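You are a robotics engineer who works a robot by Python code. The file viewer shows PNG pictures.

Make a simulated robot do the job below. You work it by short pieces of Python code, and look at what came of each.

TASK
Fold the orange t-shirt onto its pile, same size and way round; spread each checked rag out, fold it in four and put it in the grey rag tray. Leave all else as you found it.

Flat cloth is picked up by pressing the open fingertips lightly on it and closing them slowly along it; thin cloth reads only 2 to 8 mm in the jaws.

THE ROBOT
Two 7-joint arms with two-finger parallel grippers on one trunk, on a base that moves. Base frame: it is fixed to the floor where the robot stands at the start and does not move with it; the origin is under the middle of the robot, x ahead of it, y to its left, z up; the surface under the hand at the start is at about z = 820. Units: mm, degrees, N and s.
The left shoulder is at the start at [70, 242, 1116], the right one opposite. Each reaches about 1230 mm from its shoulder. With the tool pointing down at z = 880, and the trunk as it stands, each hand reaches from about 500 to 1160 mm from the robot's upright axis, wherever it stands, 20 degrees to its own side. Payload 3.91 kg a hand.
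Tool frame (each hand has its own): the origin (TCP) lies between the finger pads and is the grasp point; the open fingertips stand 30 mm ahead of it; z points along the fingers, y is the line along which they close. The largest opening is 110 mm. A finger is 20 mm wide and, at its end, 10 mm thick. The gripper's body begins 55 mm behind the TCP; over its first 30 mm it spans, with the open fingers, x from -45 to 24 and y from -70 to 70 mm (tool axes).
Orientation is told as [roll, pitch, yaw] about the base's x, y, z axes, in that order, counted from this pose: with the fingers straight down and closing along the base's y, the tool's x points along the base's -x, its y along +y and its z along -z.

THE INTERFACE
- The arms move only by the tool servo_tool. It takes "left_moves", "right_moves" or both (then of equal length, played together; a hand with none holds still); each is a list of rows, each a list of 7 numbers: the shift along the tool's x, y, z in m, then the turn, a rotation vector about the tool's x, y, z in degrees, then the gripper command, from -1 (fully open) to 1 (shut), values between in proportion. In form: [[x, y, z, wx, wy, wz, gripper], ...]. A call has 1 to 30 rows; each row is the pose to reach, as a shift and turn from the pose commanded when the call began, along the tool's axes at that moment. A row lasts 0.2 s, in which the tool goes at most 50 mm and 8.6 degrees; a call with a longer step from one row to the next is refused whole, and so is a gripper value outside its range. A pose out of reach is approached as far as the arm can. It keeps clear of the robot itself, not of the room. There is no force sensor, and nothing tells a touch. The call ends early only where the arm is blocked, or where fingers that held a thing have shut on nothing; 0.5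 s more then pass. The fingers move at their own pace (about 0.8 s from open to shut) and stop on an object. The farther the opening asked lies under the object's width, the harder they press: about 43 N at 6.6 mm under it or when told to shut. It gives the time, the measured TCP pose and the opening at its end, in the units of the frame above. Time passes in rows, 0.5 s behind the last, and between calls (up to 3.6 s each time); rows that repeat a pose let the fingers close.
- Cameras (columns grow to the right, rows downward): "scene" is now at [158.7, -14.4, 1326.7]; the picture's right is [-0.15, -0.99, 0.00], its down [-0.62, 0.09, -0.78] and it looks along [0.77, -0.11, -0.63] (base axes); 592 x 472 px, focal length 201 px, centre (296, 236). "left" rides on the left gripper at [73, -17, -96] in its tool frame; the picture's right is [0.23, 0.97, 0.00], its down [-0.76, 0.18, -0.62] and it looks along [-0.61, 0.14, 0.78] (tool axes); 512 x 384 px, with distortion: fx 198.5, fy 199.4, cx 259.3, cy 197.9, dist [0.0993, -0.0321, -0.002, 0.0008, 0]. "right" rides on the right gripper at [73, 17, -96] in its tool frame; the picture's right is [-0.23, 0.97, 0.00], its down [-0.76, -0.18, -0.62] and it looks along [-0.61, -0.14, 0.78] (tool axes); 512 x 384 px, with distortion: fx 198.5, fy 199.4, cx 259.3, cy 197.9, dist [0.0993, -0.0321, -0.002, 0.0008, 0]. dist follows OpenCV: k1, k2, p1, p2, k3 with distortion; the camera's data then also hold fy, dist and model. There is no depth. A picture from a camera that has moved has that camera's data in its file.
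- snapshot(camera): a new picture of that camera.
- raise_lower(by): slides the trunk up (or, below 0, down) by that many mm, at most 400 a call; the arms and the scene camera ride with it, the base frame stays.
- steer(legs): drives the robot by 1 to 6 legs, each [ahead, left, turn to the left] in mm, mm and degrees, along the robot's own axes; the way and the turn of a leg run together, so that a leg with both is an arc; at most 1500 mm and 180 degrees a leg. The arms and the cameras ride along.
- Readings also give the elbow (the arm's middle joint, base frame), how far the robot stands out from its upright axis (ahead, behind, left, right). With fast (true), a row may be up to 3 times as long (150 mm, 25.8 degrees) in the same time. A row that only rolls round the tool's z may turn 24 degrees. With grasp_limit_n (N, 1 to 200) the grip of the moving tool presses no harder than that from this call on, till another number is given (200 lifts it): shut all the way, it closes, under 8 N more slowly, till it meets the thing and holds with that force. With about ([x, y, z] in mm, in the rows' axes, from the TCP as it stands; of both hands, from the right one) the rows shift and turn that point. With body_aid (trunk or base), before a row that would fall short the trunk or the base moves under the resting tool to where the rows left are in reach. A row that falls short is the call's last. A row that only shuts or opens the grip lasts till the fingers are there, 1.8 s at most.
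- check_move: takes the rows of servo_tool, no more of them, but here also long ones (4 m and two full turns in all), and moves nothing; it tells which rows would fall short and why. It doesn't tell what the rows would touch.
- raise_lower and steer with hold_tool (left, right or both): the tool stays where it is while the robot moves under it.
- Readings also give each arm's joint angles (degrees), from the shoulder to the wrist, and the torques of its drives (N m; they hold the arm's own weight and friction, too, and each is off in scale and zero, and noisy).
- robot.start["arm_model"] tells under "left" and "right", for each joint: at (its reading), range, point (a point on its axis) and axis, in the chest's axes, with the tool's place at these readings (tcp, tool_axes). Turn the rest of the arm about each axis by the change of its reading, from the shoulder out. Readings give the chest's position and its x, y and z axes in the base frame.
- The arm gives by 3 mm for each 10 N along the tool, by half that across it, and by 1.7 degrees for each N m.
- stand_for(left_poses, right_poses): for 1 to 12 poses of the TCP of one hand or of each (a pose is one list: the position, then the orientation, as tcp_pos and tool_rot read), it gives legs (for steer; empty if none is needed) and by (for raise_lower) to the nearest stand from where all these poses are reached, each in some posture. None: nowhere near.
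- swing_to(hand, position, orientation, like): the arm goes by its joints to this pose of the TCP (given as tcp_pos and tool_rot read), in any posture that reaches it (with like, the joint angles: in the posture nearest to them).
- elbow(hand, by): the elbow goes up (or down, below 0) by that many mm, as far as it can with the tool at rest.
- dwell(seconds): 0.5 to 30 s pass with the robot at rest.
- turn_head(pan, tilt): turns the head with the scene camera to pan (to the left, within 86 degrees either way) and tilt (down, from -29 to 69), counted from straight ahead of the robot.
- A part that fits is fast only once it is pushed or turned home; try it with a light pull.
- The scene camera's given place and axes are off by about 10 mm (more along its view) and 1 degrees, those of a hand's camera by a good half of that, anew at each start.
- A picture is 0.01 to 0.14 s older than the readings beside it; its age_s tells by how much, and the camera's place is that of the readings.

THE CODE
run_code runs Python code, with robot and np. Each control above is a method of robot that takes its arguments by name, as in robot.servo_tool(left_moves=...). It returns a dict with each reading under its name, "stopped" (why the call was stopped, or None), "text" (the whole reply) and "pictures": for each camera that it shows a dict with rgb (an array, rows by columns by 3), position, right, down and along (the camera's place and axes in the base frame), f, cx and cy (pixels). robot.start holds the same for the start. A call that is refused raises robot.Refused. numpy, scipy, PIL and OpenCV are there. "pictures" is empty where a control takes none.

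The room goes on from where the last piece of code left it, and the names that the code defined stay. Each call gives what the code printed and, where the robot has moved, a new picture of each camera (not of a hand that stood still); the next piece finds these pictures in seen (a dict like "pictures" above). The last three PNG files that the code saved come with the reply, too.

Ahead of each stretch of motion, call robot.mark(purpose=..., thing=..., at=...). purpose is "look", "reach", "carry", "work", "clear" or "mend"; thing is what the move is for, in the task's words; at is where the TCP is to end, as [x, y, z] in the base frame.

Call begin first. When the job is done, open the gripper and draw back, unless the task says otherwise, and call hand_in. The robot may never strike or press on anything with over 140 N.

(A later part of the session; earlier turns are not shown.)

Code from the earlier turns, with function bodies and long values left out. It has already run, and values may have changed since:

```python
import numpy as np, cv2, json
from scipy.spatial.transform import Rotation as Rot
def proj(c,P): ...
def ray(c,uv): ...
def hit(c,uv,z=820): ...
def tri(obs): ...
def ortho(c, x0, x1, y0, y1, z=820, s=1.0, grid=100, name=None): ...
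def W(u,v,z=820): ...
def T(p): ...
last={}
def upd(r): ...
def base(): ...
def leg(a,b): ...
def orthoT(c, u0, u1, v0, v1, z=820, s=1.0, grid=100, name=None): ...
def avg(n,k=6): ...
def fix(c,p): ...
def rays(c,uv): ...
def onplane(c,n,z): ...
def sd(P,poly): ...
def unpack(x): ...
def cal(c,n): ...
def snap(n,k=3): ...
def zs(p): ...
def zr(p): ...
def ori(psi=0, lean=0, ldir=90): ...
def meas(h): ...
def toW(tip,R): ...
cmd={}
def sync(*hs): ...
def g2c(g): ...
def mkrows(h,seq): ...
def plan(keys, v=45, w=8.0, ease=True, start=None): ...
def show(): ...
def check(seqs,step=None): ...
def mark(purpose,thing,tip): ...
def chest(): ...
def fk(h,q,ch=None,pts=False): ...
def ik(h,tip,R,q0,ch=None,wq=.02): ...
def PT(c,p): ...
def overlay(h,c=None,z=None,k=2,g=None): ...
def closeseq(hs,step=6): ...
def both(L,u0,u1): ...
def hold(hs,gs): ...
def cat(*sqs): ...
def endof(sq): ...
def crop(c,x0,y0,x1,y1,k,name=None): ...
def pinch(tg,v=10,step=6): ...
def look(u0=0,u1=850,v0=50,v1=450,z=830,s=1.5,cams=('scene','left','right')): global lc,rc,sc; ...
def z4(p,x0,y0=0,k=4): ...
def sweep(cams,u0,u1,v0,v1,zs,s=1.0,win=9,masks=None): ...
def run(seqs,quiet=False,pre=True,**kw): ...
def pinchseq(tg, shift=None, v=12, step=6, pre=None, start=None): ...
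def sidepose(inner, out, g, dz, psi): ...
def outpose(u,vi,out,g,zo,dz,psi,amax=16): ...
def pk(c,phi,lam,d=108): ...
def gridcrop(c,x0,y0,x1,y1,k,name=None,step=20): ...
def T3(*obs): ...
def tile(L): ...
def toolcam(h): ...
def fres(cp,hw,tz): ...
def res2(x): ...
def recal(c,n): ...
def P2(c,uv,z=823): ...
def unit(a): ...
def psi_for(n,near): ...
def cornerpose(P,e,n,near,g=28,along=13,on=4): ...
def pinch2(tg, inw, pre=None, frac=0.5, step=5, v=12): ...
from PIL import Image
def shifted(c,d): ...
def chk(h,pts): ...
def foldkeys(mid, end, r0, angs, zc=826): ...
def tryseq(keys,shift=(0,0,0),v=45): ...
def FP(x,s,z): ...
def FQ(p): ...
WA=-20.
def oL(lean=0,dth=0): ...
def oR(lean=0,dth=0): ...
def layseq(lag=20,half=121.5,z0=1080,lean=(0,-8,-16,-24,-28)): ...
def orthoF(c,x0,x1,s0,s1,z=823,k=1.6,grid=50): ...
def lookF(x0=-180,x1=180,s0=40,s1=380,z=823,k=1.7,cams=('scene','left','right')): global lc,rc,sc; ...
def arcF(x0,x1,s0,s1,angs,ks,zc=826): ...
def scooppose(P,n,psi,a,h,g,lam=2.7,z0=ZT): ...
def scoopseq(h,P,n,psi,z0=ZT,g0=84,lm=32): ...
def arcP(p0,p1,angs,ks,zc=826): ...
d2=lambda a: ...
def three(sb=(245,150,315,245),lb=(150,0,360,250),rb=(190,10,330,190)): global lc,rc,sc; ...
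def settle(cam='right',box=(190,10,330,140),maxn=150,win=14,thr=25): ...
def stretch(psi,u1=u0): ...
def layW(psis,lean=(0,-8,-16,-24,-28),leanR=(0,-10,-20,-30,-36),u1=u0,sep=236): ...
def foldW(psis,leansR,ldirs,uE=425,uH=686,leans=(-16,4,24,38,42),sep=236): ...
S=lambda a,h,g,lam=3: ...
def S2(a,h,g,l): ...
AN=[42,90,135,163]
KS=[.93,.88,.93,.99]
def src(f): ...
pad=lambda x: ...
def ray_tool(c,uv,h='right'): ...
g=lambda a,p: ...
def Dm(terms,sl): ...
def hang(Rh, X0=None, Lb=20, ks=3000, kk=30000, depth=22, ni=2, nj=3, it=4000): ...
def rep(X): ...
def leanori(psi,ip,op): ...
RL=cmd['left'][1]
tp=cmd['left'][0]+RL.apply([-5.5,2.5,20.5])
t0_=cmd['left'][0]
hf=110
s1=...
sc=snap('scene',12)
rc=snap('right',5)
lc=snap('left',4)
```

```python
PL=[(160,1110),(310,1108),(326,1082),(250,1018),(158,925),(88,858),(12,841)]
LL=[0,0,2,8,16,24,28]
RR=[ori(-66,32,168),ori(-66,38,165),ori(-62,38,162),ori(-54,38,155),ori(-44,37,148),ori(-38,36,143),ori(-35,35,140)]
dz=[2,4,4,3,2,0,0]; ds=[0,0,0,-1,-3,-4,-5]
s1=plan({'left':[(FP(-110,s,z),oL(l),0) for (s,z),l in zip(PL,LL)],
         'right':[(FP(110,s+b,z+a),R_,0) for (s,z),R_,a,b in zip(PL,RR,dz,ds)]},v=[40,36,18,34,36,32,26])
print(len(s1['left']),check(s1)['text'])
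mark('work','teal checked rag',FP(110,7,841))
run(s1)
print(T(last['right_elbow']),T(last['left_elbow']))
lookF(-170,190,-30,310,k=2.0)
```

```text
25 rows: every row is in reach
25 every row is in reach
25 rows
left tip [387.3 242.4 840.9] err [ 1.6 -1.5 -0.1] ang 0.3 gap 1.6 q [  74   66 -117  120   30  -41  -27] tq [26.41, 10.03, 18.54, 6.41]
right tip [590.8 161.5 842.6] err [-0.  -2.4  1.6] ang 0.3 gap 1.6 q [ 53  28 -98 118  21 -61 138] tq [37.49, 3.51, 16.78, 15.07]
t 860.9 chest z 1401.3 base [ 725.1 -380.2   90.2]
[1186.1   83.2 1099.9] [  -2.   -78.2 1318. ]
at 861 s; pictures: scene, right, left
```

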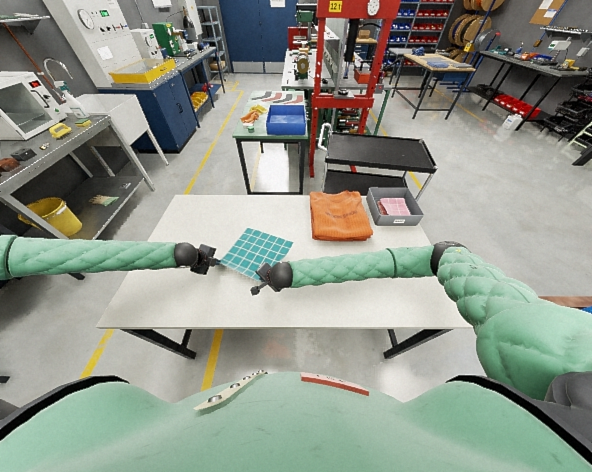

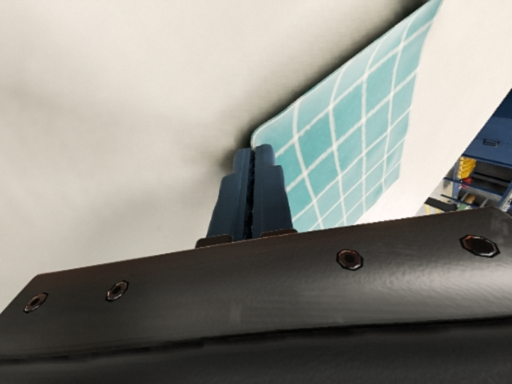

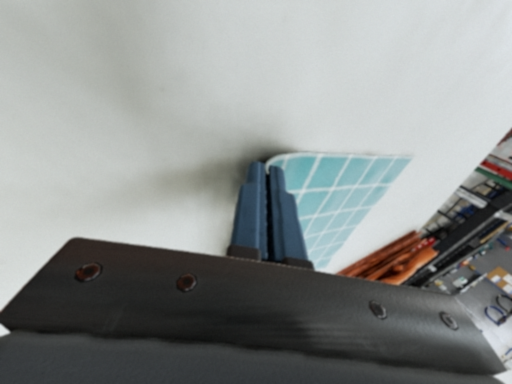

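View /workdir/runs/start0/a.png

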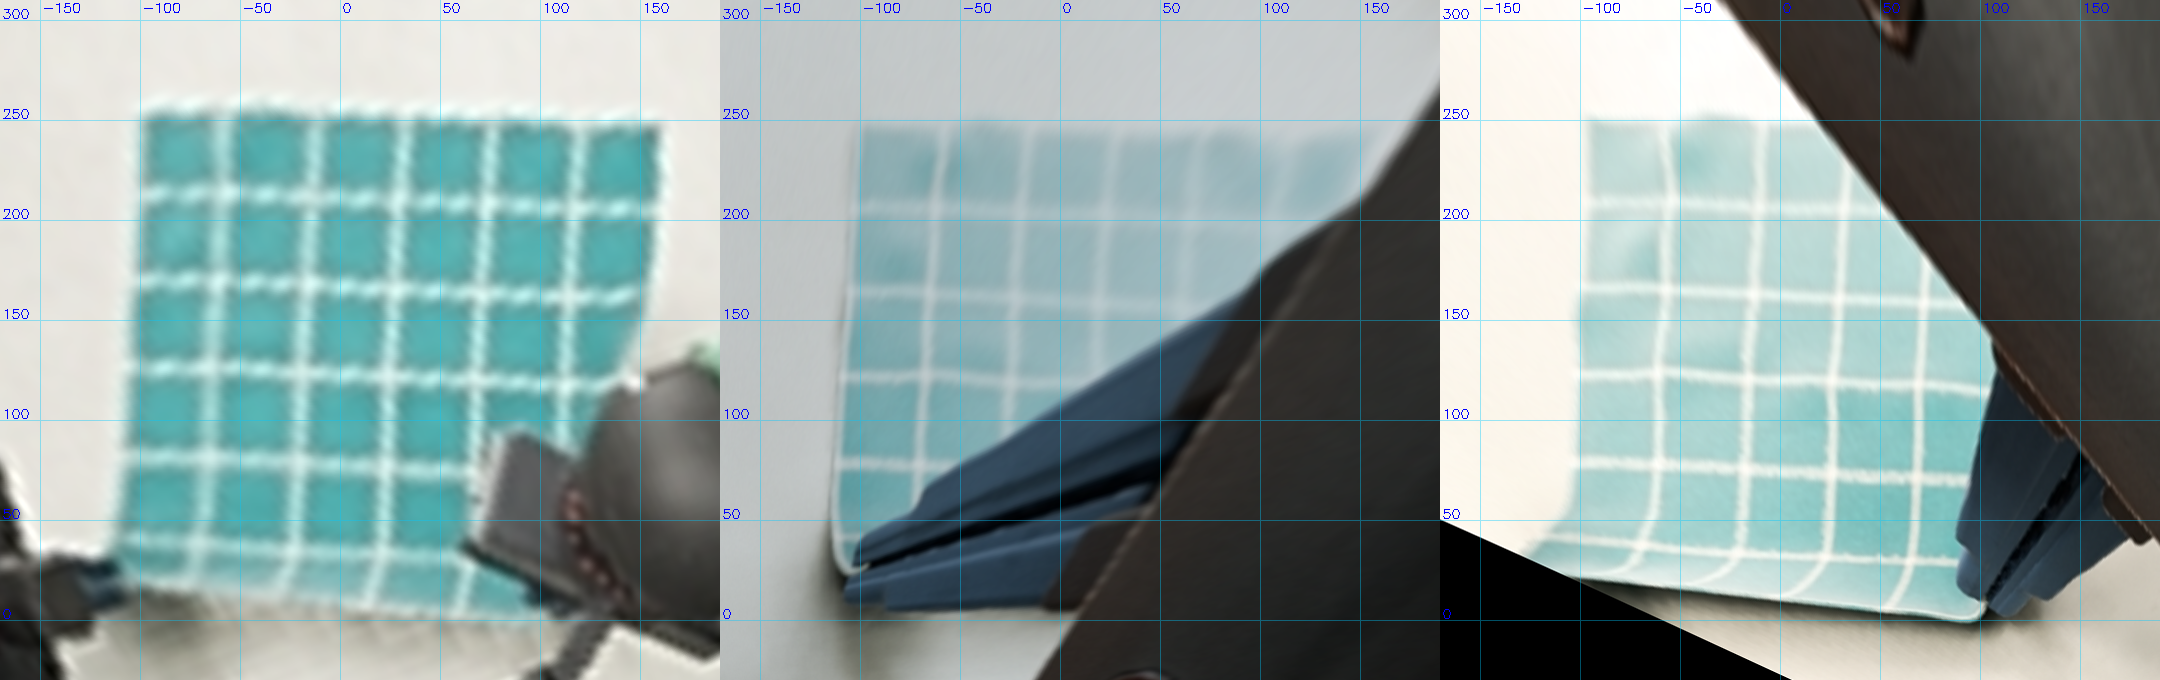

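```python
print([k for k in last.keys()])
AM=robot.start['arm_model']['right']
def chest():
    ks=[k for k in last if 'chest' in k]; return {k:last[k] for k in ks}
print(chest())
```

```text
['stopped', 'text', 'clock', 'left_tcp_pos', 'left_tool_rot', 'left_finger_gap', 'left_joint angles', 'left_joint torques', 'left_elbow', 'right_tcp_pos', 'right_tool_rot', 'right_finger_gap', 'right_joint angles', 'right_joint torques', 'right_elbow', 'trunk travel left (down, up)', 'robot x, y, heading', 'stands out', 'chest position', 'chest axes', 'head pan, tilt', 'taken', "left joints allow a turn about the tool's z of", "right joints allow a turn about the tool's z of", 'left hand out of reach, approached as far as the arm can', 'right hand out of reach, approached as far as the arm can', 'stopped in row 4 (left hand)']
{'chest position': [1503.5, -623.9, 1401.3], 'chest axes': [[-0.2075, 0.9782, -0.0076], [-0.9782, -0.2075, -0.0028], [-0.0043, 0.0069, 1.0]]}
at 861 s; pictures: none, as the robot has not moved
```

```python
from scipy.optimize import least_squares
cp=np.array(last['chest position']); CA_=np.array(last['chest axes']).T
def fk(q):
    M=np.eye(3); o=np.zeros(3); pts=[]
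    for a,p,ax,qq in zip(AM['at'],AM['point'],AM['axis'],q):
        p=np.array(p); pts.append(M@p+o); Rj=Rot.from_rotvec(np.array(ax)/np.linalg.norm(ax)*np.radians(qq-a)).as_matrix()
        o=M@(p-Rj@p)+o; M=M@Rj
    tcp=M@np.array(AM['tcp'])+o; A=M@np.array(AM['tool_axes']).T
    w=lambda p:T(CA_@p+cp)
    t=w(tcp); Ax=np.array([w(tcp+100*A[:,i])-t for i in range(3)]).T/100
    return t+30*Ax[:,2],Rot.from_matrix(Ax),[w(p) for p in pts]
q0=np.array(last['right_joint angles'],float); t_,R_,pts=fk(q0); print(t_,np.degrees((R_.inv()*meas('right')[1]).magnitude()),pts[3],pts[5])
def ik(t,R,ez,q):
    def f(q):
        a,b,p=fk(q); return np.r_[a-t,200*(b.inv()*R).as_rotvec(),.3*(p[3][2]-ez)]
    r=least_squares(f,q); return r.x,fk(r.x)[2],r.cost
def arcG(x0,x1,s0,s1,angs,ks,zc=826):
    c=(s0+s1)/2; r=(s0-s1)/2
    return [FP(x0+(x1-x0)*a/180,c+r*k*np.cos(np.radians(a)),zc+abs(r)*k*np.sin(np.radians(a))) for a,k in zip(angs,ks)]
RF=[ori(-58,36,150),ori(-82,38,168),ori(-98,42,190),ori(-106,45,200),ori(-108,46,203)]
PR=arcG(110,127,7,240,AN,KS)+[FP(127,240,839)]
for ez in (1100,1200):
    q=q0.copy()
    for p,R_ in zip(PR,RF):
        q,pt,c=ik(p,R_,ez,q); print(ez,np.round(q),'elb',np.round(pt[3]),'wr',np.round(pt[5]),round(c,2))
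```

```text
[590.2 155.8 848.5] 0.5149451955647147 [1182.5   84.4 1101.4] [ 687.7   73.  1027.5]
1100 [ 50.  32. -87. 118.  35. -58. 149.] elb [1214.   64. 1100.] wr [ 719.  132. 1076.] 0.0
1100 [ 48.  34. -74. 110.  61. -55. 151.] elb [1233.   50. 1100.] wr [ 771.  242. 1102.] 0.0
1100 [ 49.  31. -70.  93.  88. -60. 145.] elb [1212.   65. 1100.] wr [ 814.  367. 1066.] 0.0
1100 [ 51.  28. -72.  81. 100. -64. 142.] elb [1184.   83. 1100.] wr [ 829.  425. 1015.] 0.0
1100 [ 51.  27. -73.  77. 103. -65. 141.] elb [1173.   89. 1100.] wr [832. 439. 992.] 0.0
1200 [  66.   30. -104.  118.   34.  -50.  164.] elb [1204.  132. 1200.] wr [ 719.  132. 1076.] 0.0
1200 [ 64.  35. -93. 110.  64. -43. 160.] elb [1243.  108. 1200.] wr [ 771.  242. 1102.] 0.0
1200 [ 64.  33. -91.  93. 102. -46. 144.] elb [1227.  119. 1200.] wr [ 814.  367. 1066.] 0.0
1200 [ 66.  29. -96.  81. 119. -50. 137.] elb [1194.  137. 1200.] wr [ 829.  425. 1015.] 0.0
1200 [ 66.  28. -99.  77. 125. -52. 134.] elb [1179.  145. 1200.] wr [832. 439. 992.] 0.0
at 861 s; pictures: none, as the robot has not moved
```

```python
def body(t,R):
    c=np.array([[x,y,z] for x in (-45,24) for y in (-70,70) for z in (-85,-115)],float)
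    ring=np.array([[48*np.cos(a),48*np.sin(a),z] for a in np.linspace(0,6.28,16) for z in (-130,-160,-190)])
    return t+R.apply(c),t+R.apply(ring)
for R_,nm in ((ori(-120,46,195),'a'),(ori(-122,42,205),'b'),(ori(-122,40,215),'c'),(ori(-125,38,200),'d')):
    c,r=body(FP(127,240,839),R_); print(nm); print(np.round(c[np.argsort(c[:,2])[:3]]),np.round(c[np.argmax(c[:,0])]),np.round(r[np.argmin(r[:,2])]))
    q,pt,cc=ik(FP(127,240,839),R_,1100,q); print(np.round(q),np.round(pt[5]))
sc=snap('scene',8)
Image.fromarray(np.hstack([orthoT(sc,680,930,300,560,z=823,s=3,grid=50),orthoT(sc,680,930,300,560,z=875,s=3,grid=50)])).save('b.png')
```

```text
a
[[795. 425. 840.]
 [816. 430. 860.]
 [750. 463. 875.]] [816. 430. 860.] [810. 403. 895.]
[ 51.  29. -74.  80. 101. -58. 153.] [839. 418. 992.]
b
[[794. 428. 846.]
 [812. 436. 869.]
 [744. 468. 872.]] [812. 436. 869.] [796. 431. 904.]
[ 51.  26. -73.  77.  99. -68. 159.] [ 820.  439. 1002.]
c
[[791. 433. 851.]
 [737. 473. 869.]
 [807. 444. 874.]] [807. 444. 874.] [788. 441. 908.]
[ 52.  23. -72.  74.  97. -76. 161.] [ 802.  458. 1007.]
d
[[796. 420. 855.]
 [813. 427. 878.]
 [747. 463. 879.]] [813. 427. 878.] [796. 421. 912.]
[ 51.  27. -73.  80.  92. -65. 165.] [ 814.  423. 1012.]
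at 861 s; pictures: b.png
```

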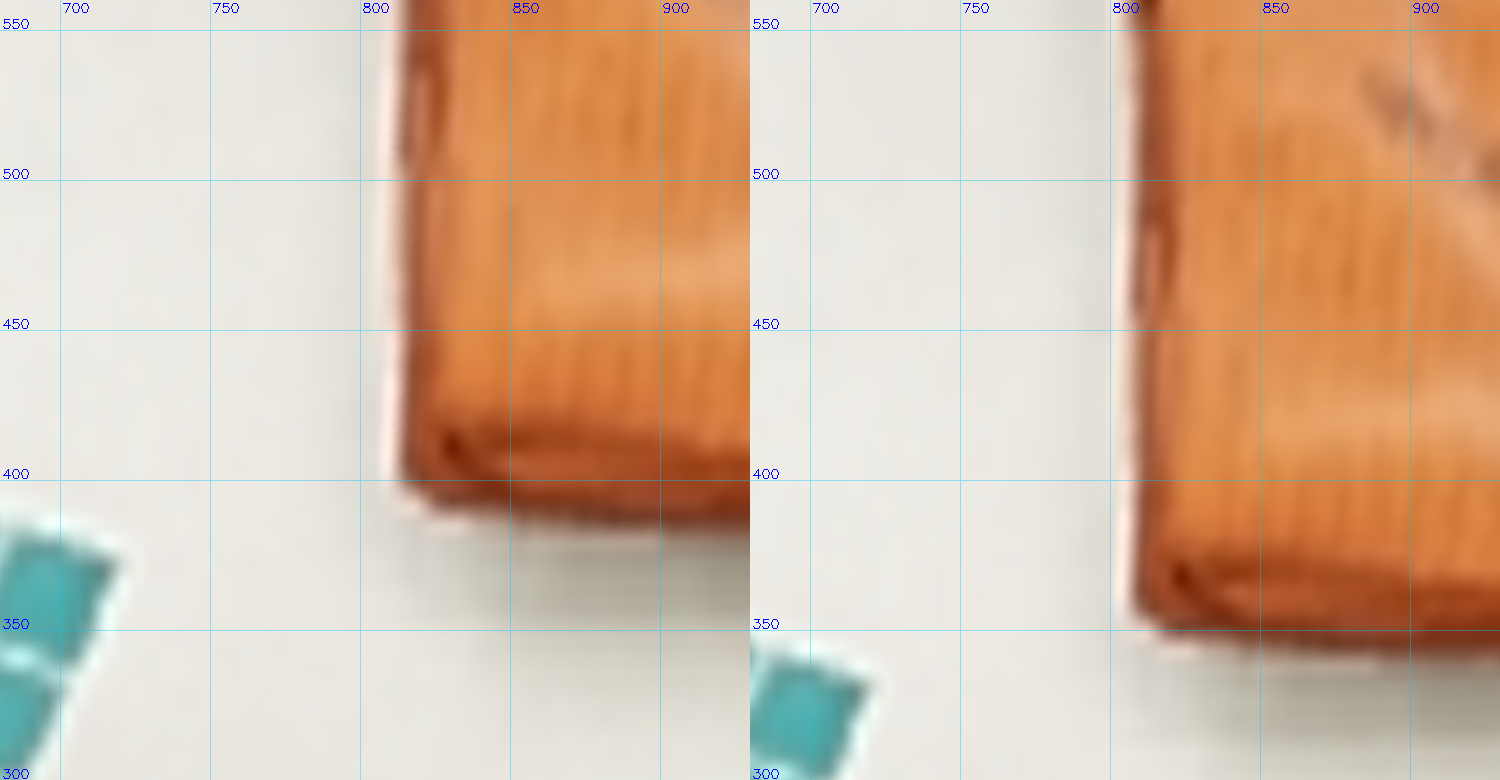

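```python
RF=[ori(-50,34,148),ori(-78,36,168),ori(-104,40,190),ori(-116,42,202),ori(-120,42,207)]
PLf=arcG(-110,-97,-88,136,AN,KS); PRf=arcG(110,124,-93,140,AN,KS)
LF=(16,-4,-22,-32,-34)
sA=plan({'left':[(FP(-110,-88,841),oL(28),0)],'right':[(FP(110,-93,841),ori(-33,35,140),0)]},v=28)
sB=plan({'left':[(p,oL(l),0) for p,l in zip(PLf,LF)],'right':[(p,R_,0) for p,R_ in zip(PRf,RF)]},v=24,w=7,start=endof(sA))
q=q0.copy()
for p,R_,_ in (sA['right'][-1:]+sB['right'][::3]):
    q,pt,c=ik(p,R_,1100,q); print(np.round(q),np.round(pt[5]))
print(check(cat(sA,sB))['text'])
```

```text
[  55.   22. -107.  122.   15.  -67.  148.] [ 653.  -11. 1021.]
[  55.   23. -105.  122.   17.  -67.  149.] [ 656.   -4. 1033.]
[ 53.  28. -95. 124.  28. -65. 155.] [ 680.   46. 1085.]
[ 51.  31. -85. 122.  43. -60. 159.] [ 711.  114. 1106.]
[ 49.  33. -79. 116.  58. -57. 163.] [ 739.  184. 1104.]
[ 49.  33. -76. 107.  76. -56. 164.] [ 765.  257. 1080.]
[ 50.  31. -77.  95.  91. -59. 165.] [ 781.  327. 1031.]
22 rows: every row is in reach
every row is in reach
at 861 s; pictures: scene
```

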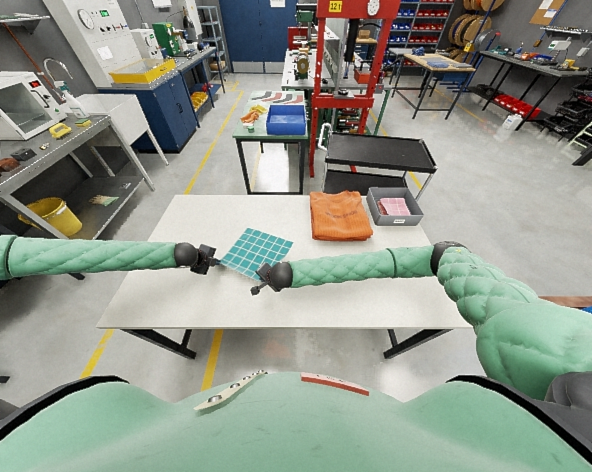

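```python
RF=[ori(-47,34,148),ori(-73,36,168),ori(-99,40,190),ori(-112,42,202)]
sB=plan({'left':[(p,oL(l),0) for p,l in zip(PLf,LF)],'right':[(p,R_,0) for p,R_ in zip(PRf,RF)]},v=24,w=7,start=endof(sA))
mark('work','teal checked rag',PRf[-1])
run(cat(sA,sB))
print(T(last['right_elbow']),T(last['left_elbow']))
print(FQ(PLf[-1]),FQ(PRf[-1]))
lookF(-170,190,-20,210,k=2.2)
```

```text
21 rows
left tip [436.8 350.5 859.3] err [-0.3 -0.3  0.9] ang 0.4 gap 1.6 q [  82   36 -118   82  102  -86  -66] tq [46.59, 2.42, 19.53, 1.46]
right tip [646.1 277.  861.7] err [ 0.  -1.8  2. ] ang 0.2 gap 1.6 q [ 47  30 -72  96  89 -63 163] tq [44.04, 4.9, 19.57, 13.71]
t 866.4 chest z 1401.5 base [ 725.1 -380.2   90.2]
[1204.5   53.8 1078. ] [ 188.7  140.4 1326. ]
[-98.2 130. ] [122.7 133.8]
at 867 s; pictures: scene, right, left
```

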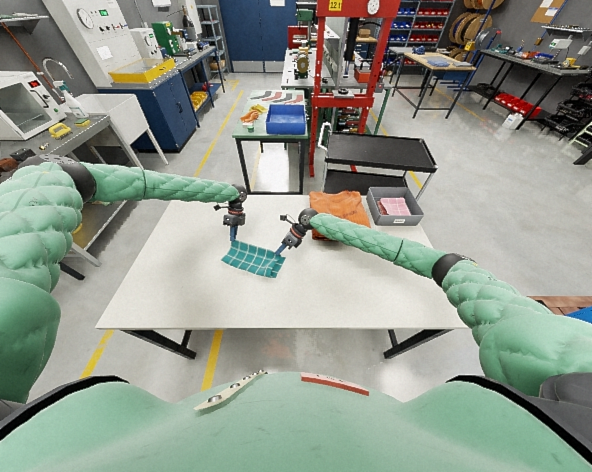

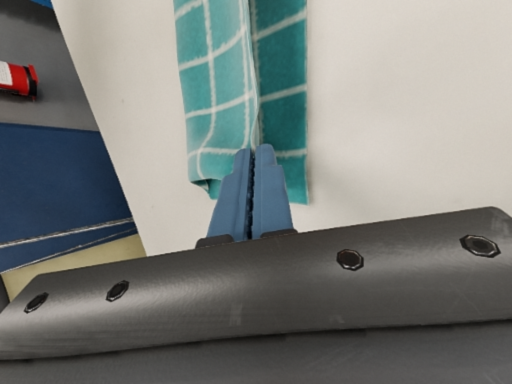

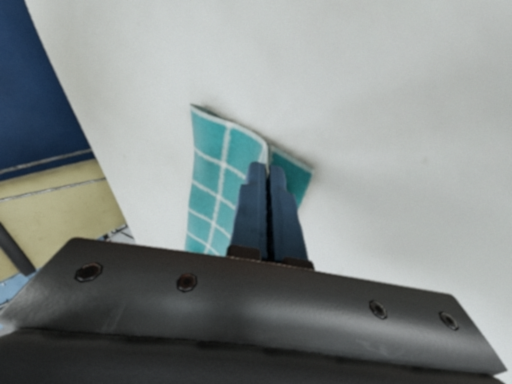

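View /workdir/runs/start0/a.png

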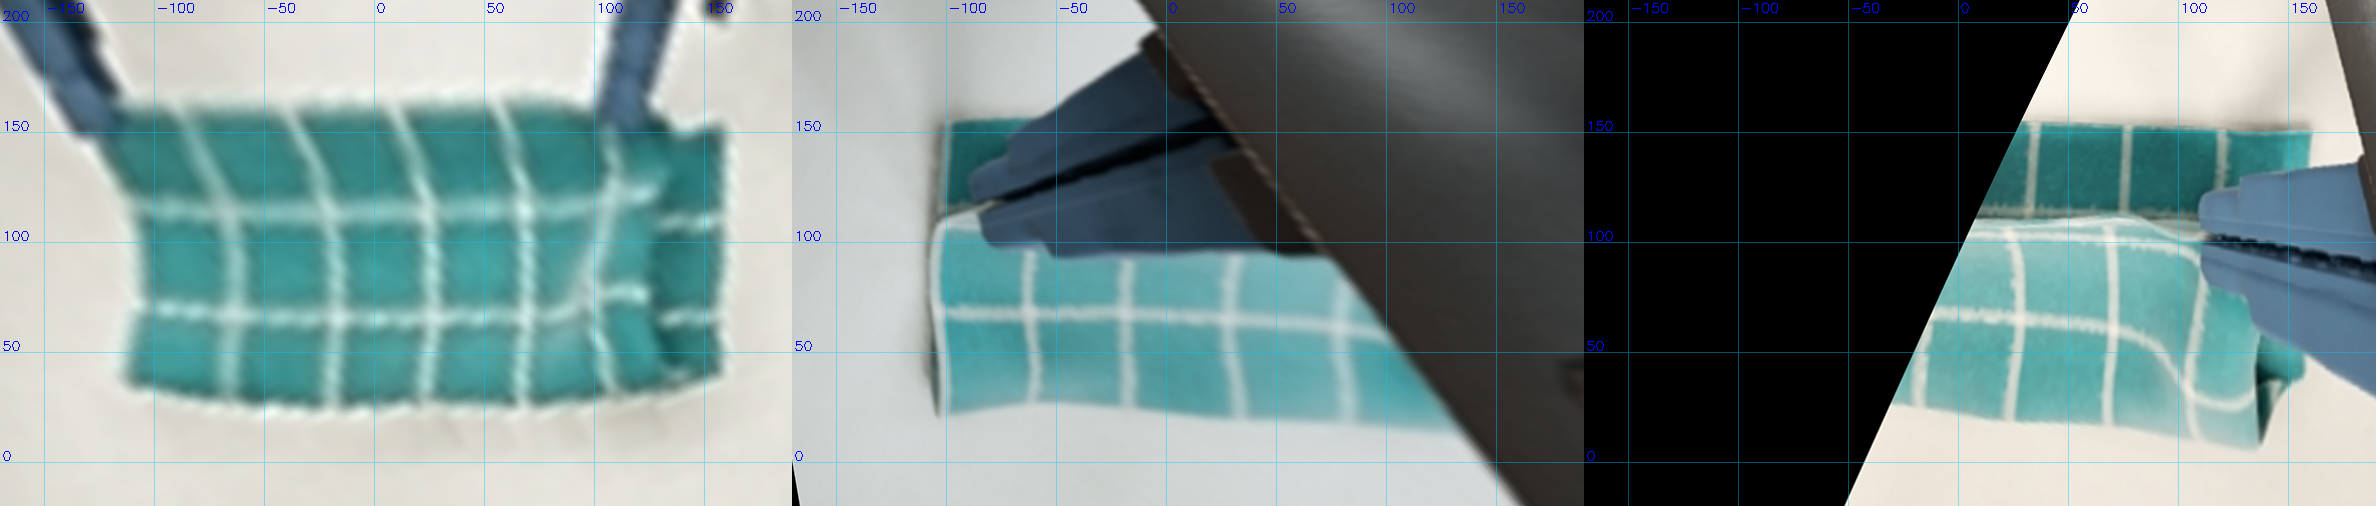

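```python
sc=snap('scene',12); rc=snap('right',5)
Image.fromarray(np.hstack([g(crop(rc,165,90,325,230,7),.8),g(crop(sc,255,243,295,283,24.5),.8)[:980]])).save('b.png')
```

```text
at 867 s; pictures: none, as the robot has not moved
```

View /workdir/runs/start0/b.png

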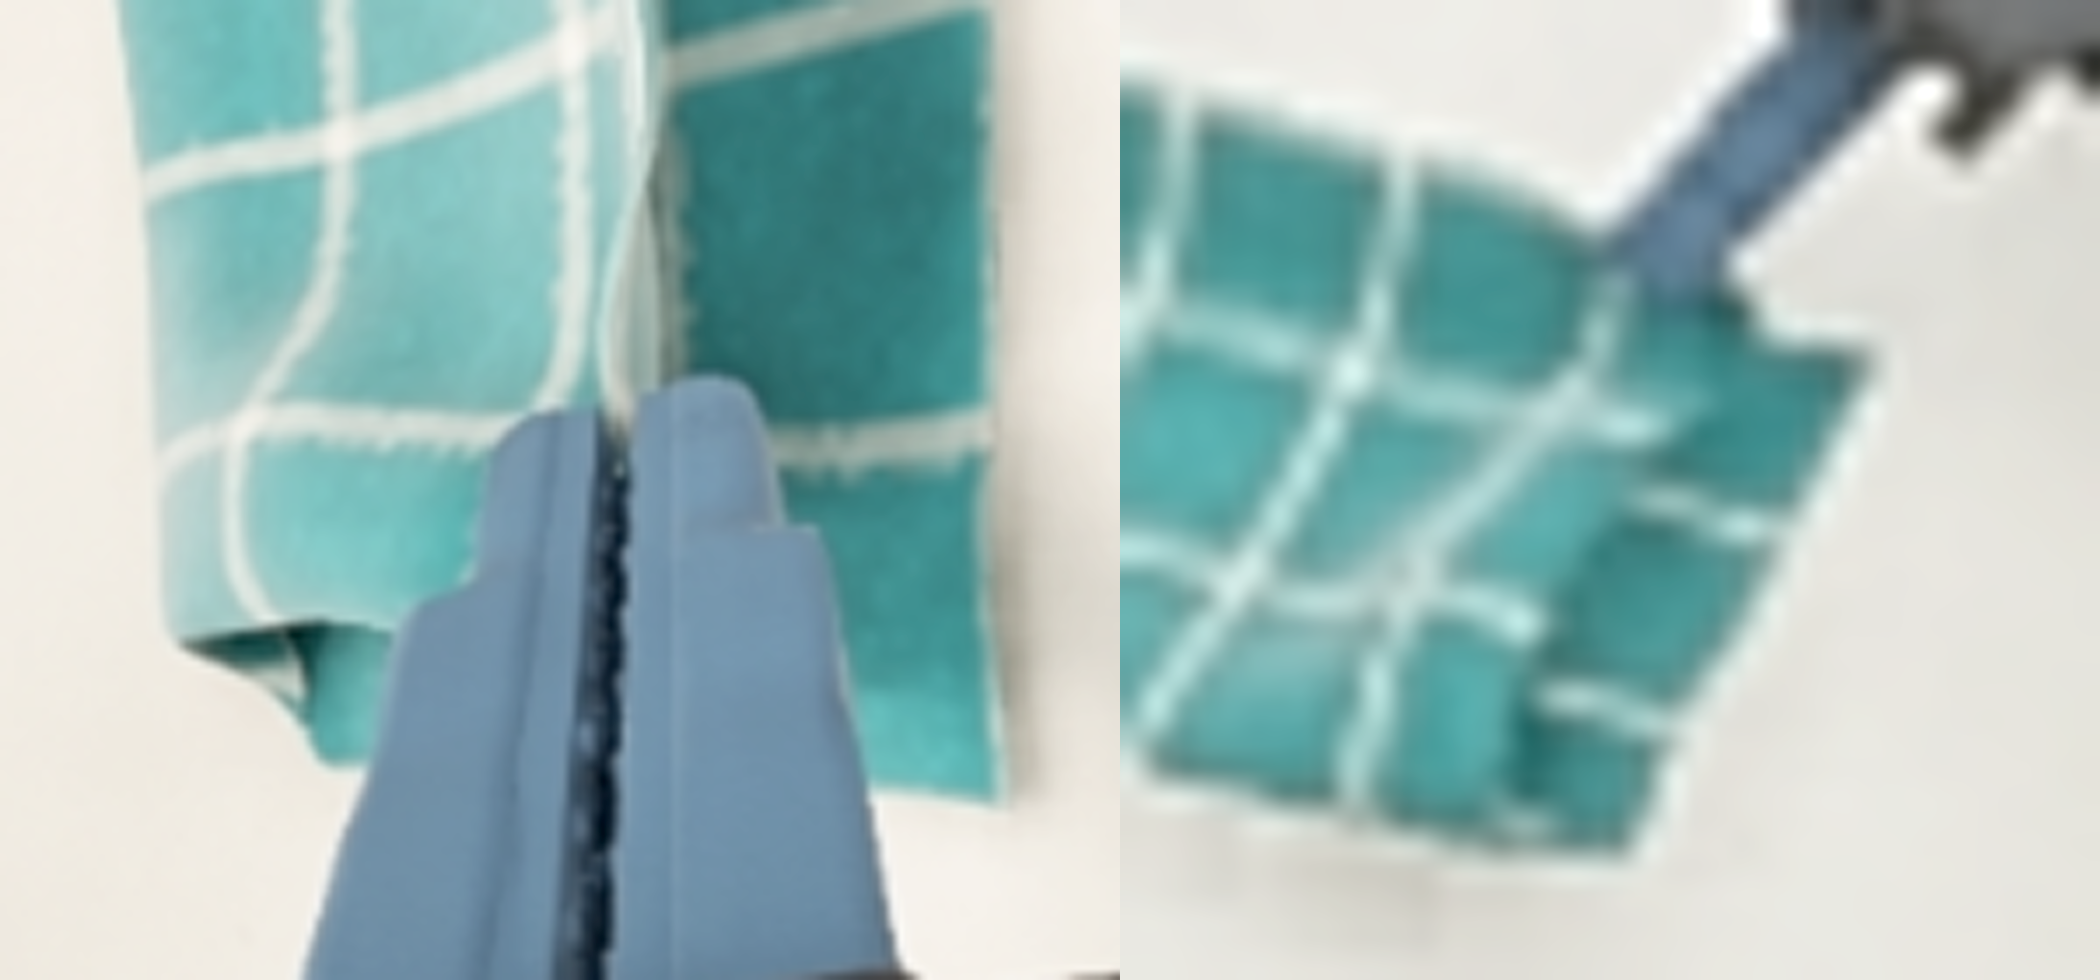

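```python
cp=np.array(last['chest position']); CA_=np.array(last['chest axes']).T
q0=np.array(last['right_joint angles'],float)
Rid=ori(160,90,160)
for ez in (1080,1200,1320):
  for R_,nm in ((ori(-118,42,207),'-118/42/207'),(ori(-130,46,210),'-130/46/210'),(ori(-145,50,205),'-145/50/205'),(ori(-165,50,190),'-165/50/190'),(ori(-140,50,225),'-140/50/225')):
    q=q0.copy()
    for e_ in np.linspace(1080,ez,4): q,pt,c=ik(FP(128,148,840),R_,e_,q)
    c_,r_=body(FP(128,148,840),R_)
    print(ez,nm,np.round(q),'mis',round(np.degrees((R_.inv()*Rid).magnitude())),'low',np.round(c_[np.argmin(c_[:,2])]))
```

```text
1080 -118/42/207 [ 48.  28. -74.  89.  93. -65. 165.] mis 83 low [760. 347. 848.]
1080 -130/46/210 [ 48.  28. -74.  87.  99. -66. 173.] mis 74 low [767. 333. 841.]
1080 -145/50/205 [ 48.  29. -75.  88. 103. -61. 184.] mis 63 low [773. 310. 836.]
1080 -165/50/190 [ 46.  33. -76.  94.  96. -48. 204.] mis 51 low [773. 272. 838.]
1080 -140/50/225 [ 50.  24. -74.  79. 105. -78. 183.] mis 74 low [722. 382. 840.]
1200 -118/42/207 [  66.   29. -101.   89.  112.  -48.  160.] mis 83 low [760. 347. 848.]
1200 -130/46/210 [  67.   29. -102.   87.  120.  -49.  166.] mis 74 low [767. 333. 841.]
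1200 -145/50/205 [  66.   30. -103.   88.  126.  -45.  175.] mis 63 low [773. 310. 836.]
1200 -165/50/190 [  66.   33. -104.   94.  117.  -31.  196.] mis 51 low [773. 272. 838.]
1200 -140/50/225 [  67.   24. -103.   79.  128.  -62.  175.] mis 74 low [722. 382. 840.]
1320 -118/42/207 [  83.   23. -126.   89.  142.  -34.  144.] mis 83 low [760. 347. 848.]
1320 -130/46/210 [  83.   22. -128.   87.  152.  -37.  147.] mis 74 low [767. 333. 841.]
1320 -145/50/205 [  83.   22. -130.   87.  162.  -34.  151.] mis 63 low [773. 310. 836.]
1320 -165/50/190 [  83.   25. -130.   94.  166.  -19.  161.] mis 51 low [773. 272. 838.]
1320 -140/50/225 [  84.   17. -131.   79.  159.  -52.  157.] mis 74 low [722. 382. 840.]
at 867 s; pictures: none, as the robot has not moved
```

```python
Re=ori(-117,42,207); Le=oL(-36)
s1=plan({'left':[(FP(-95,141,837),Le,0)],'right':[(FP(128,148,838),Re,0)]},v=10)
e=endof(s1); s2={h:[(e[h][0],e[h][1],gg)]*2 for h,gg in (('left',20),('right',22))}
s3=plan({'left':[(FP(-97,156,837.5),Le,20),(FP(-100,172,841),Le,20),(FP(-115,184,875),oL(-30),20),(FP(-190,150,940),ori(-108,12,280),30)],
         'right':[(FP(139,159,839),Re,22),(FP(152,169,845),Re,22),(FP(155,172,885),ori(-110,36,205),26),(FP(120,150,950),ori(-85,18,195),40)]},v=[10,15,26,36],start=endof(s2),ease=False)
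print(check(cat(s1,s2,s3))['text'])
mark('work','teal checked rag',FP(128,148,838)); run(s1,quiet=True)
mark('clear','teal checked rag',FP(120,150,950)); run(cat(s2,s3))
print(T(last['right_elbow']),T(last['left_elbow']))
lookF(-170,190,-20,210,k=2.2)
```

```text
15 rows: every row is in reach
every row is in reach
11 rows
left tip [355.7 400.5 940.2] err [-2.1 -0.4  0.2] ang 0.3 gap 29.6 q [  87   50 -112   90   98  -73  -71] tq [41.73, 1.3, 21.89, 1.96]
right tip [647.6 292.2 952.2] err [-1.5 -2.7  2.2] ang 0.2 gap 39.6 q [ 61  28 -80 105  73 -77 158] tq [48.4, 3.41, 21.41, 11.33]
t 871.4 chest z 1399.7 base [ 725.1 -380.3   90.2]
[1186.8  126.  1164. ] [  86.2   60.6 1370. ]
at 871 s; pictures: scene, right, left
```

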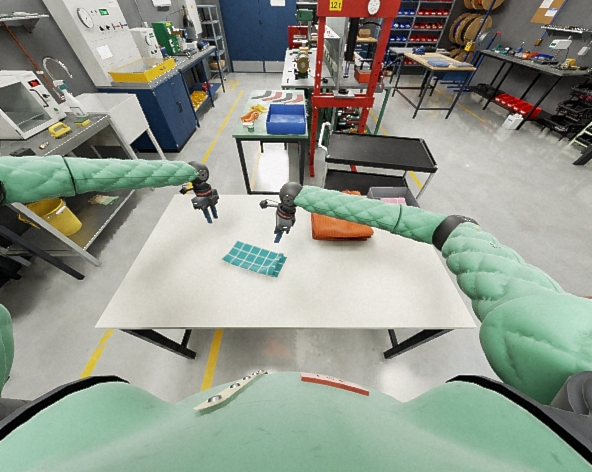

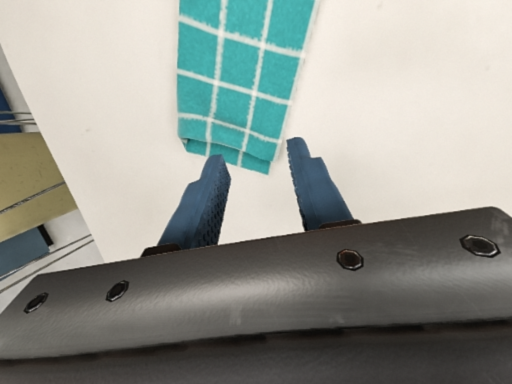

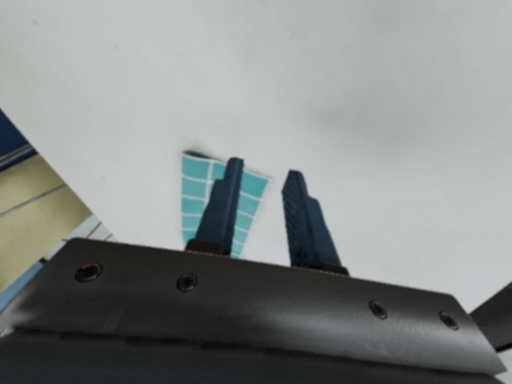

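View /workdir/runs/start0/a.png

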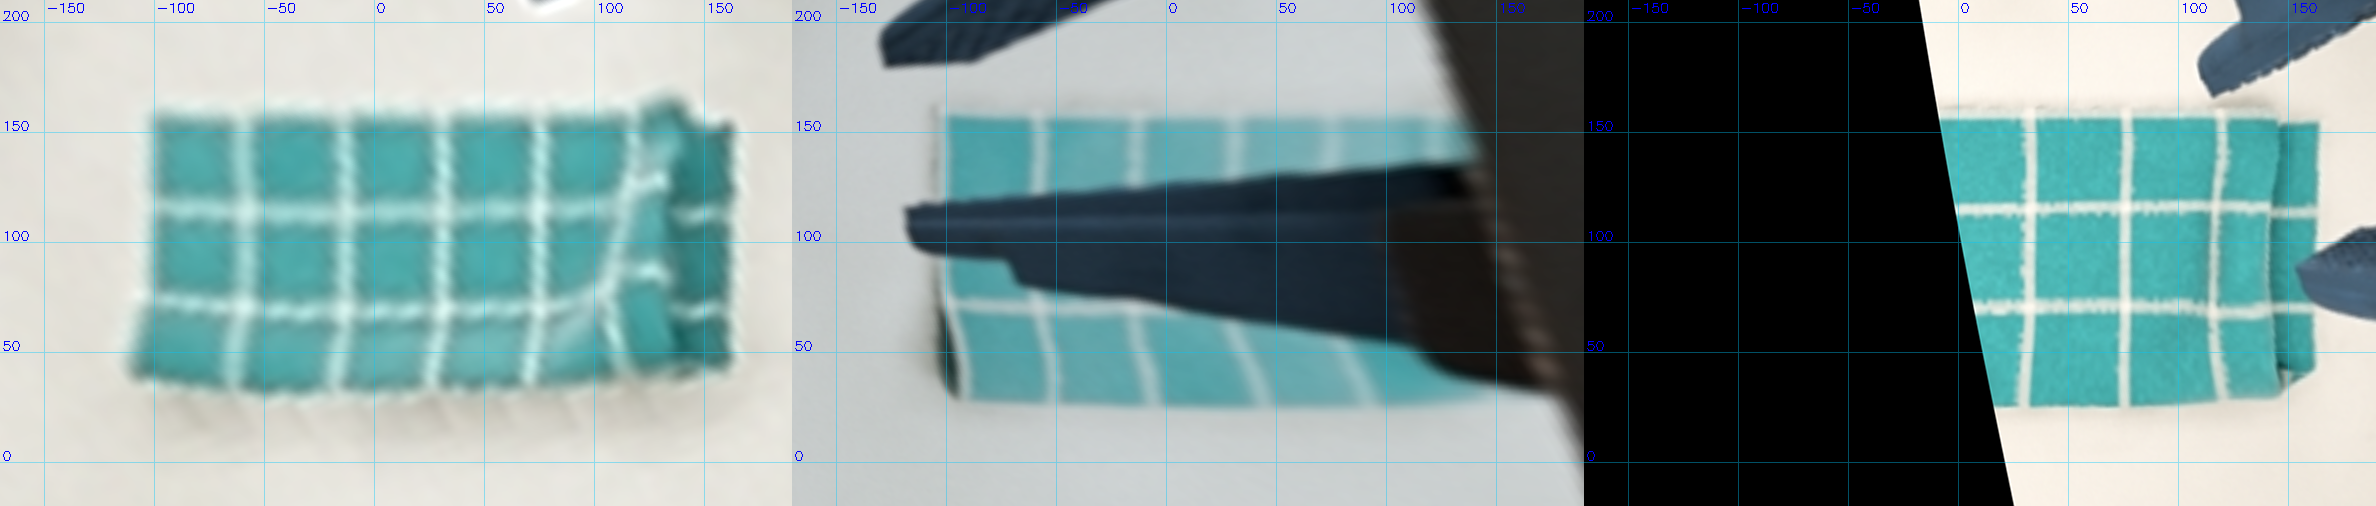

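```python
P=FP(-102.5,93,821)[:2]; PS=WA; n=d2(PS)
hv=S(-6,40,84)
s1=plan({'left':[(FP(-270,110,975),ori(-106,16,10),36),(FP(-320,70,995),ori(-104,32,-5),40)],
         'right':[(FP(0,110,925),ori(-45,8,200),65),hv]},v=36,w=7)
print(check(s1)['text'])
mark('reach','teal checked rag',S(25,4.3,0)[0])
run(s1)
print(T(last['right_elbow']),T(last['left_elbow']))
lookF(-170,50,0,190,k=3,cams=('left','right'))
```

```text
11 rows: every row is in reach
every row is in reach
11 rows
left tip [208.4 370.3 995.2] err [0.2 0.1 0.2] ang 0.3 gap 39.6 q [  81   69 -101   87  122  -66  -99] tq [32.03, 6.51, 23.34, 2.1]
right tip [454.7 303.  866. ] err [ 0.4 -2.2  2.8] ang 0.2 gap 83.6 q [ 68   0 -97  79  70 -82 102] tq [52.45, -5.54, 21.28, 9.72]
t 875.3 chest z 1400.3 base [ 725.1 -380.3   90.2]
[ 928.9  192.1 1197. ] [ -12.5  -89.3 1360. ]
at 875 s; pictures: scene, right, left, a.png
```

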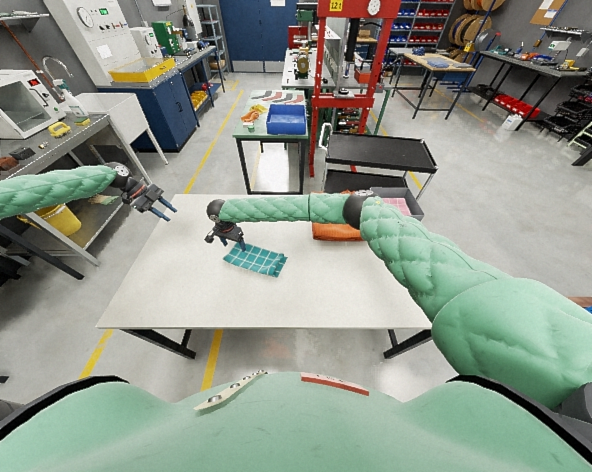

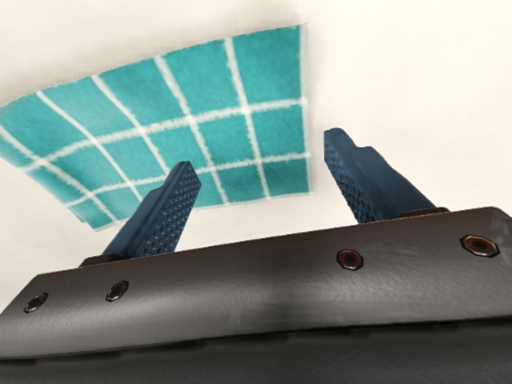

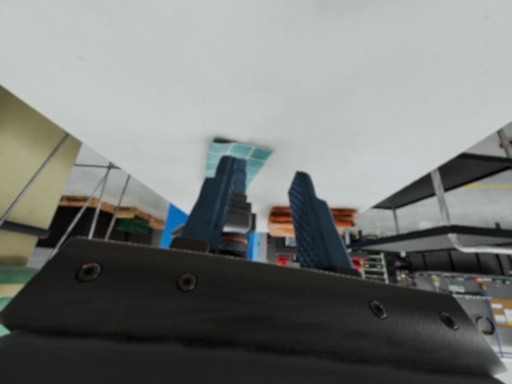

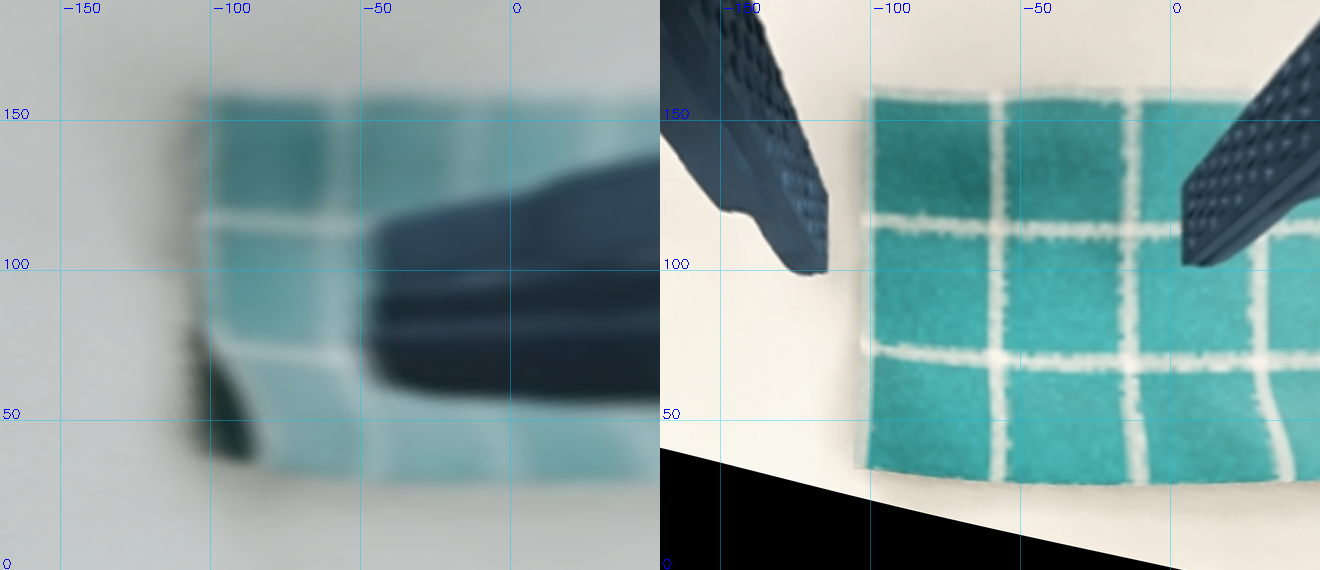

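View /workdir/runs/start0/a.png

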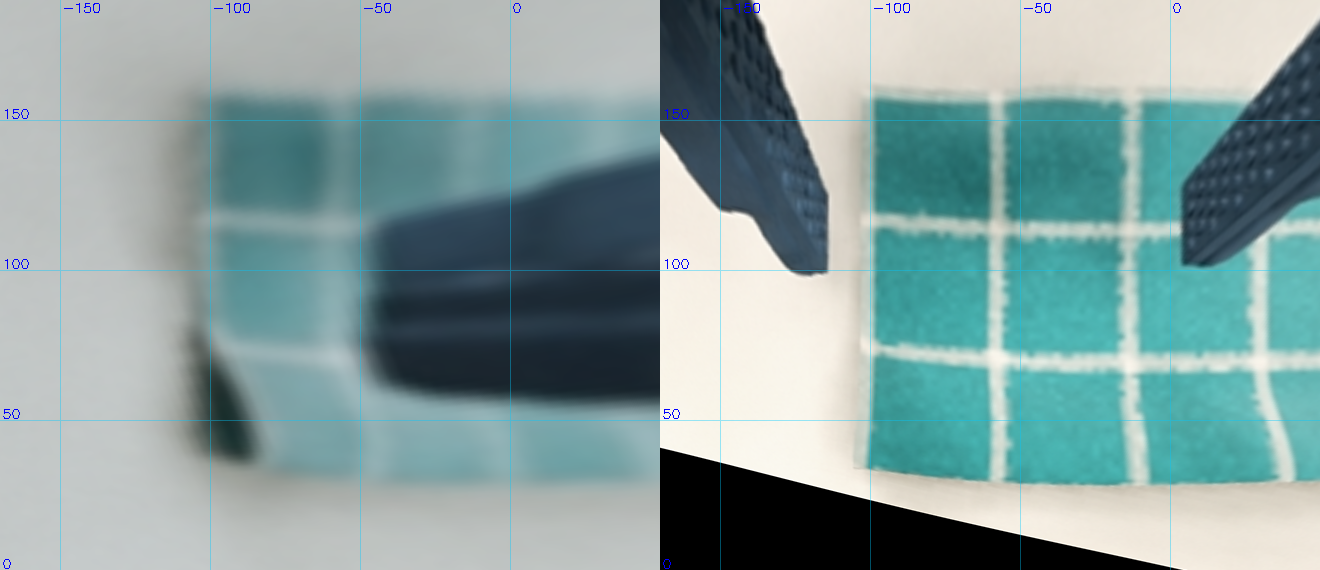

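```python
sync('right')
P=FP(-103.5,96,821)[:2]
s1=plan({'right':[S(-6,4,84)]},v=14)
s2={'right':[S(-6,0,84),S(-6,-1.5,84),S(-2,-1.5,79),S(2,-1.5,74),S(5.5,-1.4,69),S(9,1.4,64),S(12.5,5.4,59),S(15.5,9.4,54),S(18,13,49)]}
run(cat(s1,s2))
rc=snap('right',3); lc=snap('left',3)
Image.fromarray(np.hstack([crop(rc,150,20,380,250,4),crop(lc,190,100,305,215,8)])).save('c.png')
```

```text
13 rows
left tip [208.4 370.2 995.2] err [ 0.2 -0.   0.2] ang 0.3 gap 39.6 q [  81   69 -101   87  122  -66  -99] tq [32.12, 6.09, 22.52, 2.23]
right tip [459.6 306.  834.9] err [-0.9 -0.1 -0.3] ang 0.5 gap 49.2 q [ 67   0 -98  76  69 -80 100] tq [52.37, -5.62, 20.14, 9.67]
t 878.1 chest z 1401.0 base [ 725.1 -380.2   90.2]
at 878 s; pictures: scene, right, c.png
```

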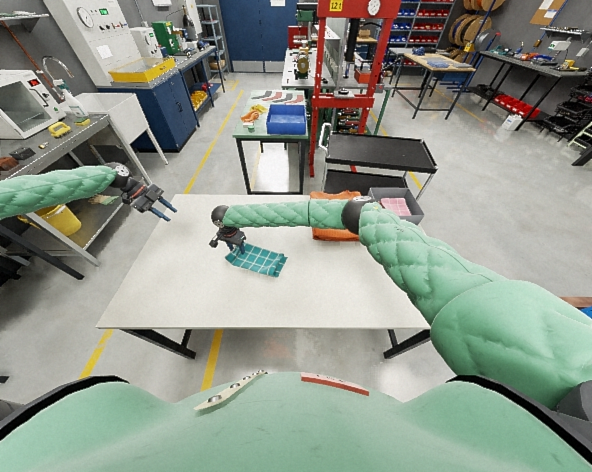

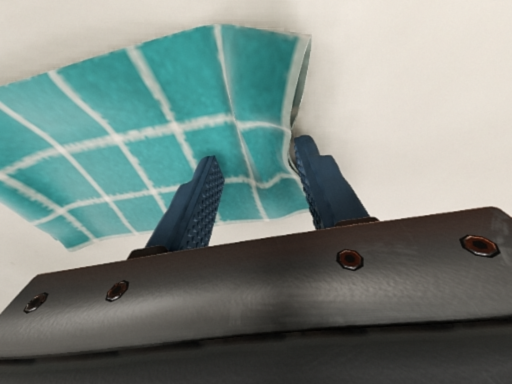

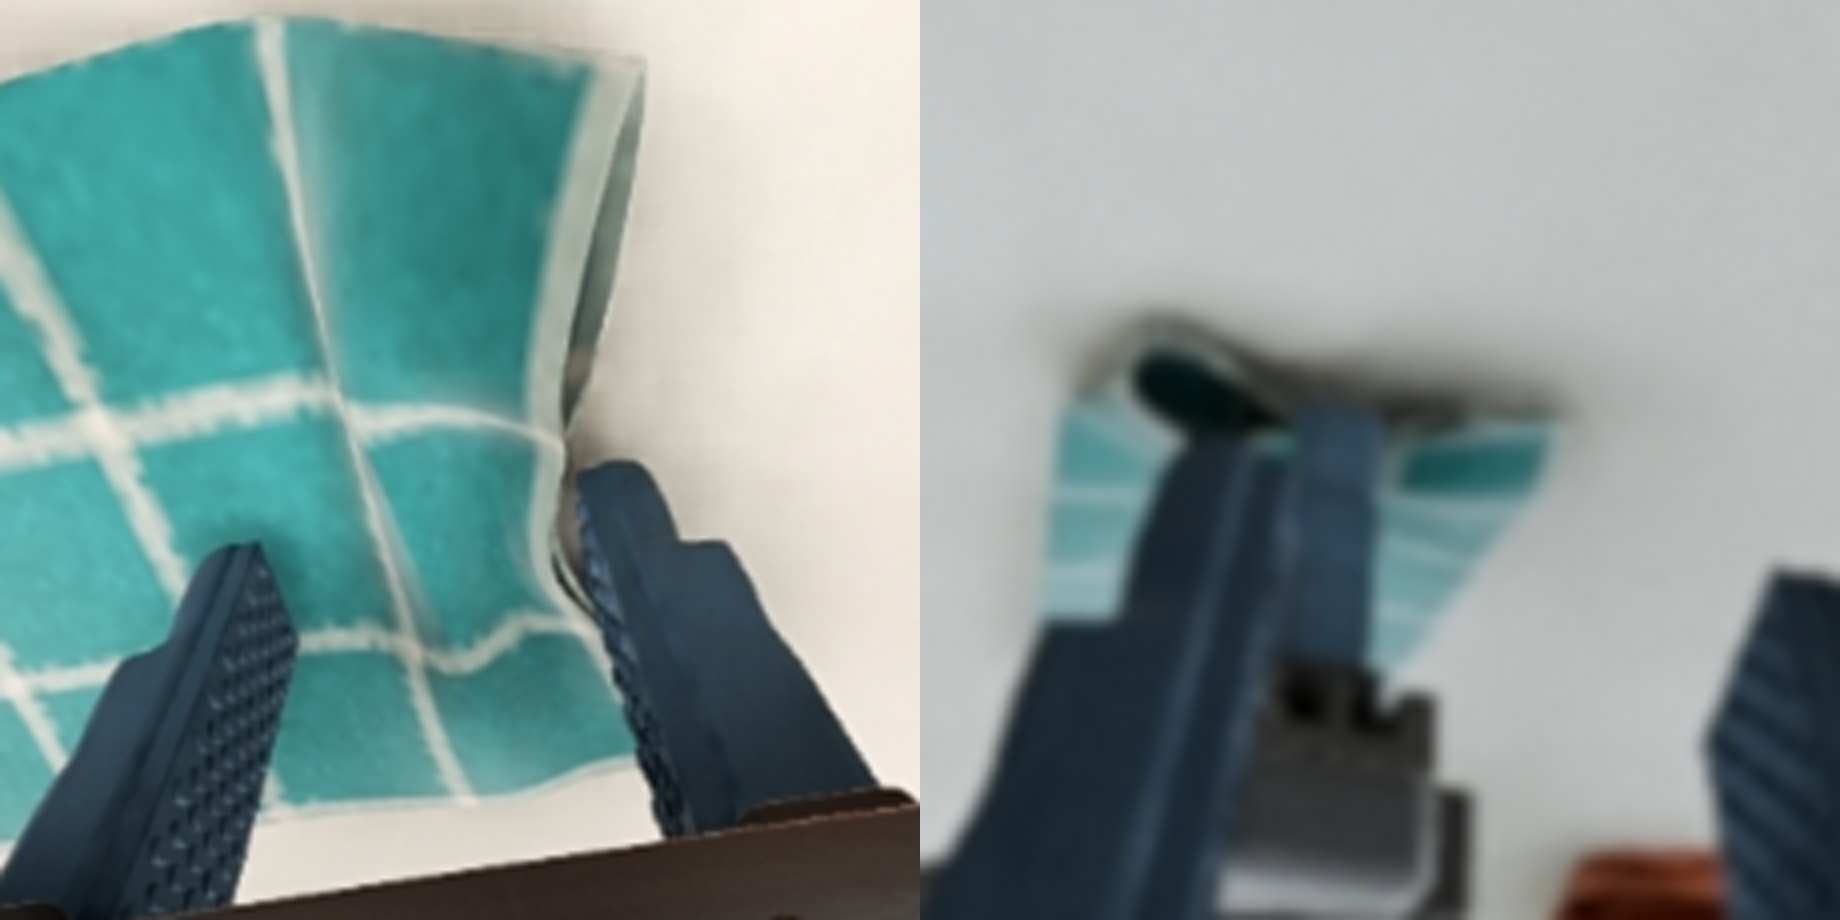

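```python
run({'right':[S(20.5,12,43),S(23,9.5,35),S(24,7.5,25),S(24.5,6.5,15),S(25,6,6),S(27,6,0),S(27,6,0)]})
rc=snap('right',3); lc=snap('left',3)
Image.fromarray(np.hstack([crop(rc,150,20,380,250,4),crop(lc,190,100,305,215,8)])).save('b.png')
```

```text
7 rows
left tip [208.5 370.2 995.1] err [ 0.3 -0.   0.1] ang 0.3 gap 39.6 q [  81   69 -101   87  122  -66  -99] tq [31.98, 5.85, 23.62, 2.24]
right tip [445.8 311.2 828.6] err [-0.2 -0.2  1.6] ang 0.4 gap 6.4 q [ 66  -2 -98  73  68 -80  99] tq [50.15, -6.1, 18.67, 8.26]
t 879.8 chest z 1401.0 base [ 725.1 -380.3   90.2]
at 880 s; pictures: scene, right, b.png
```

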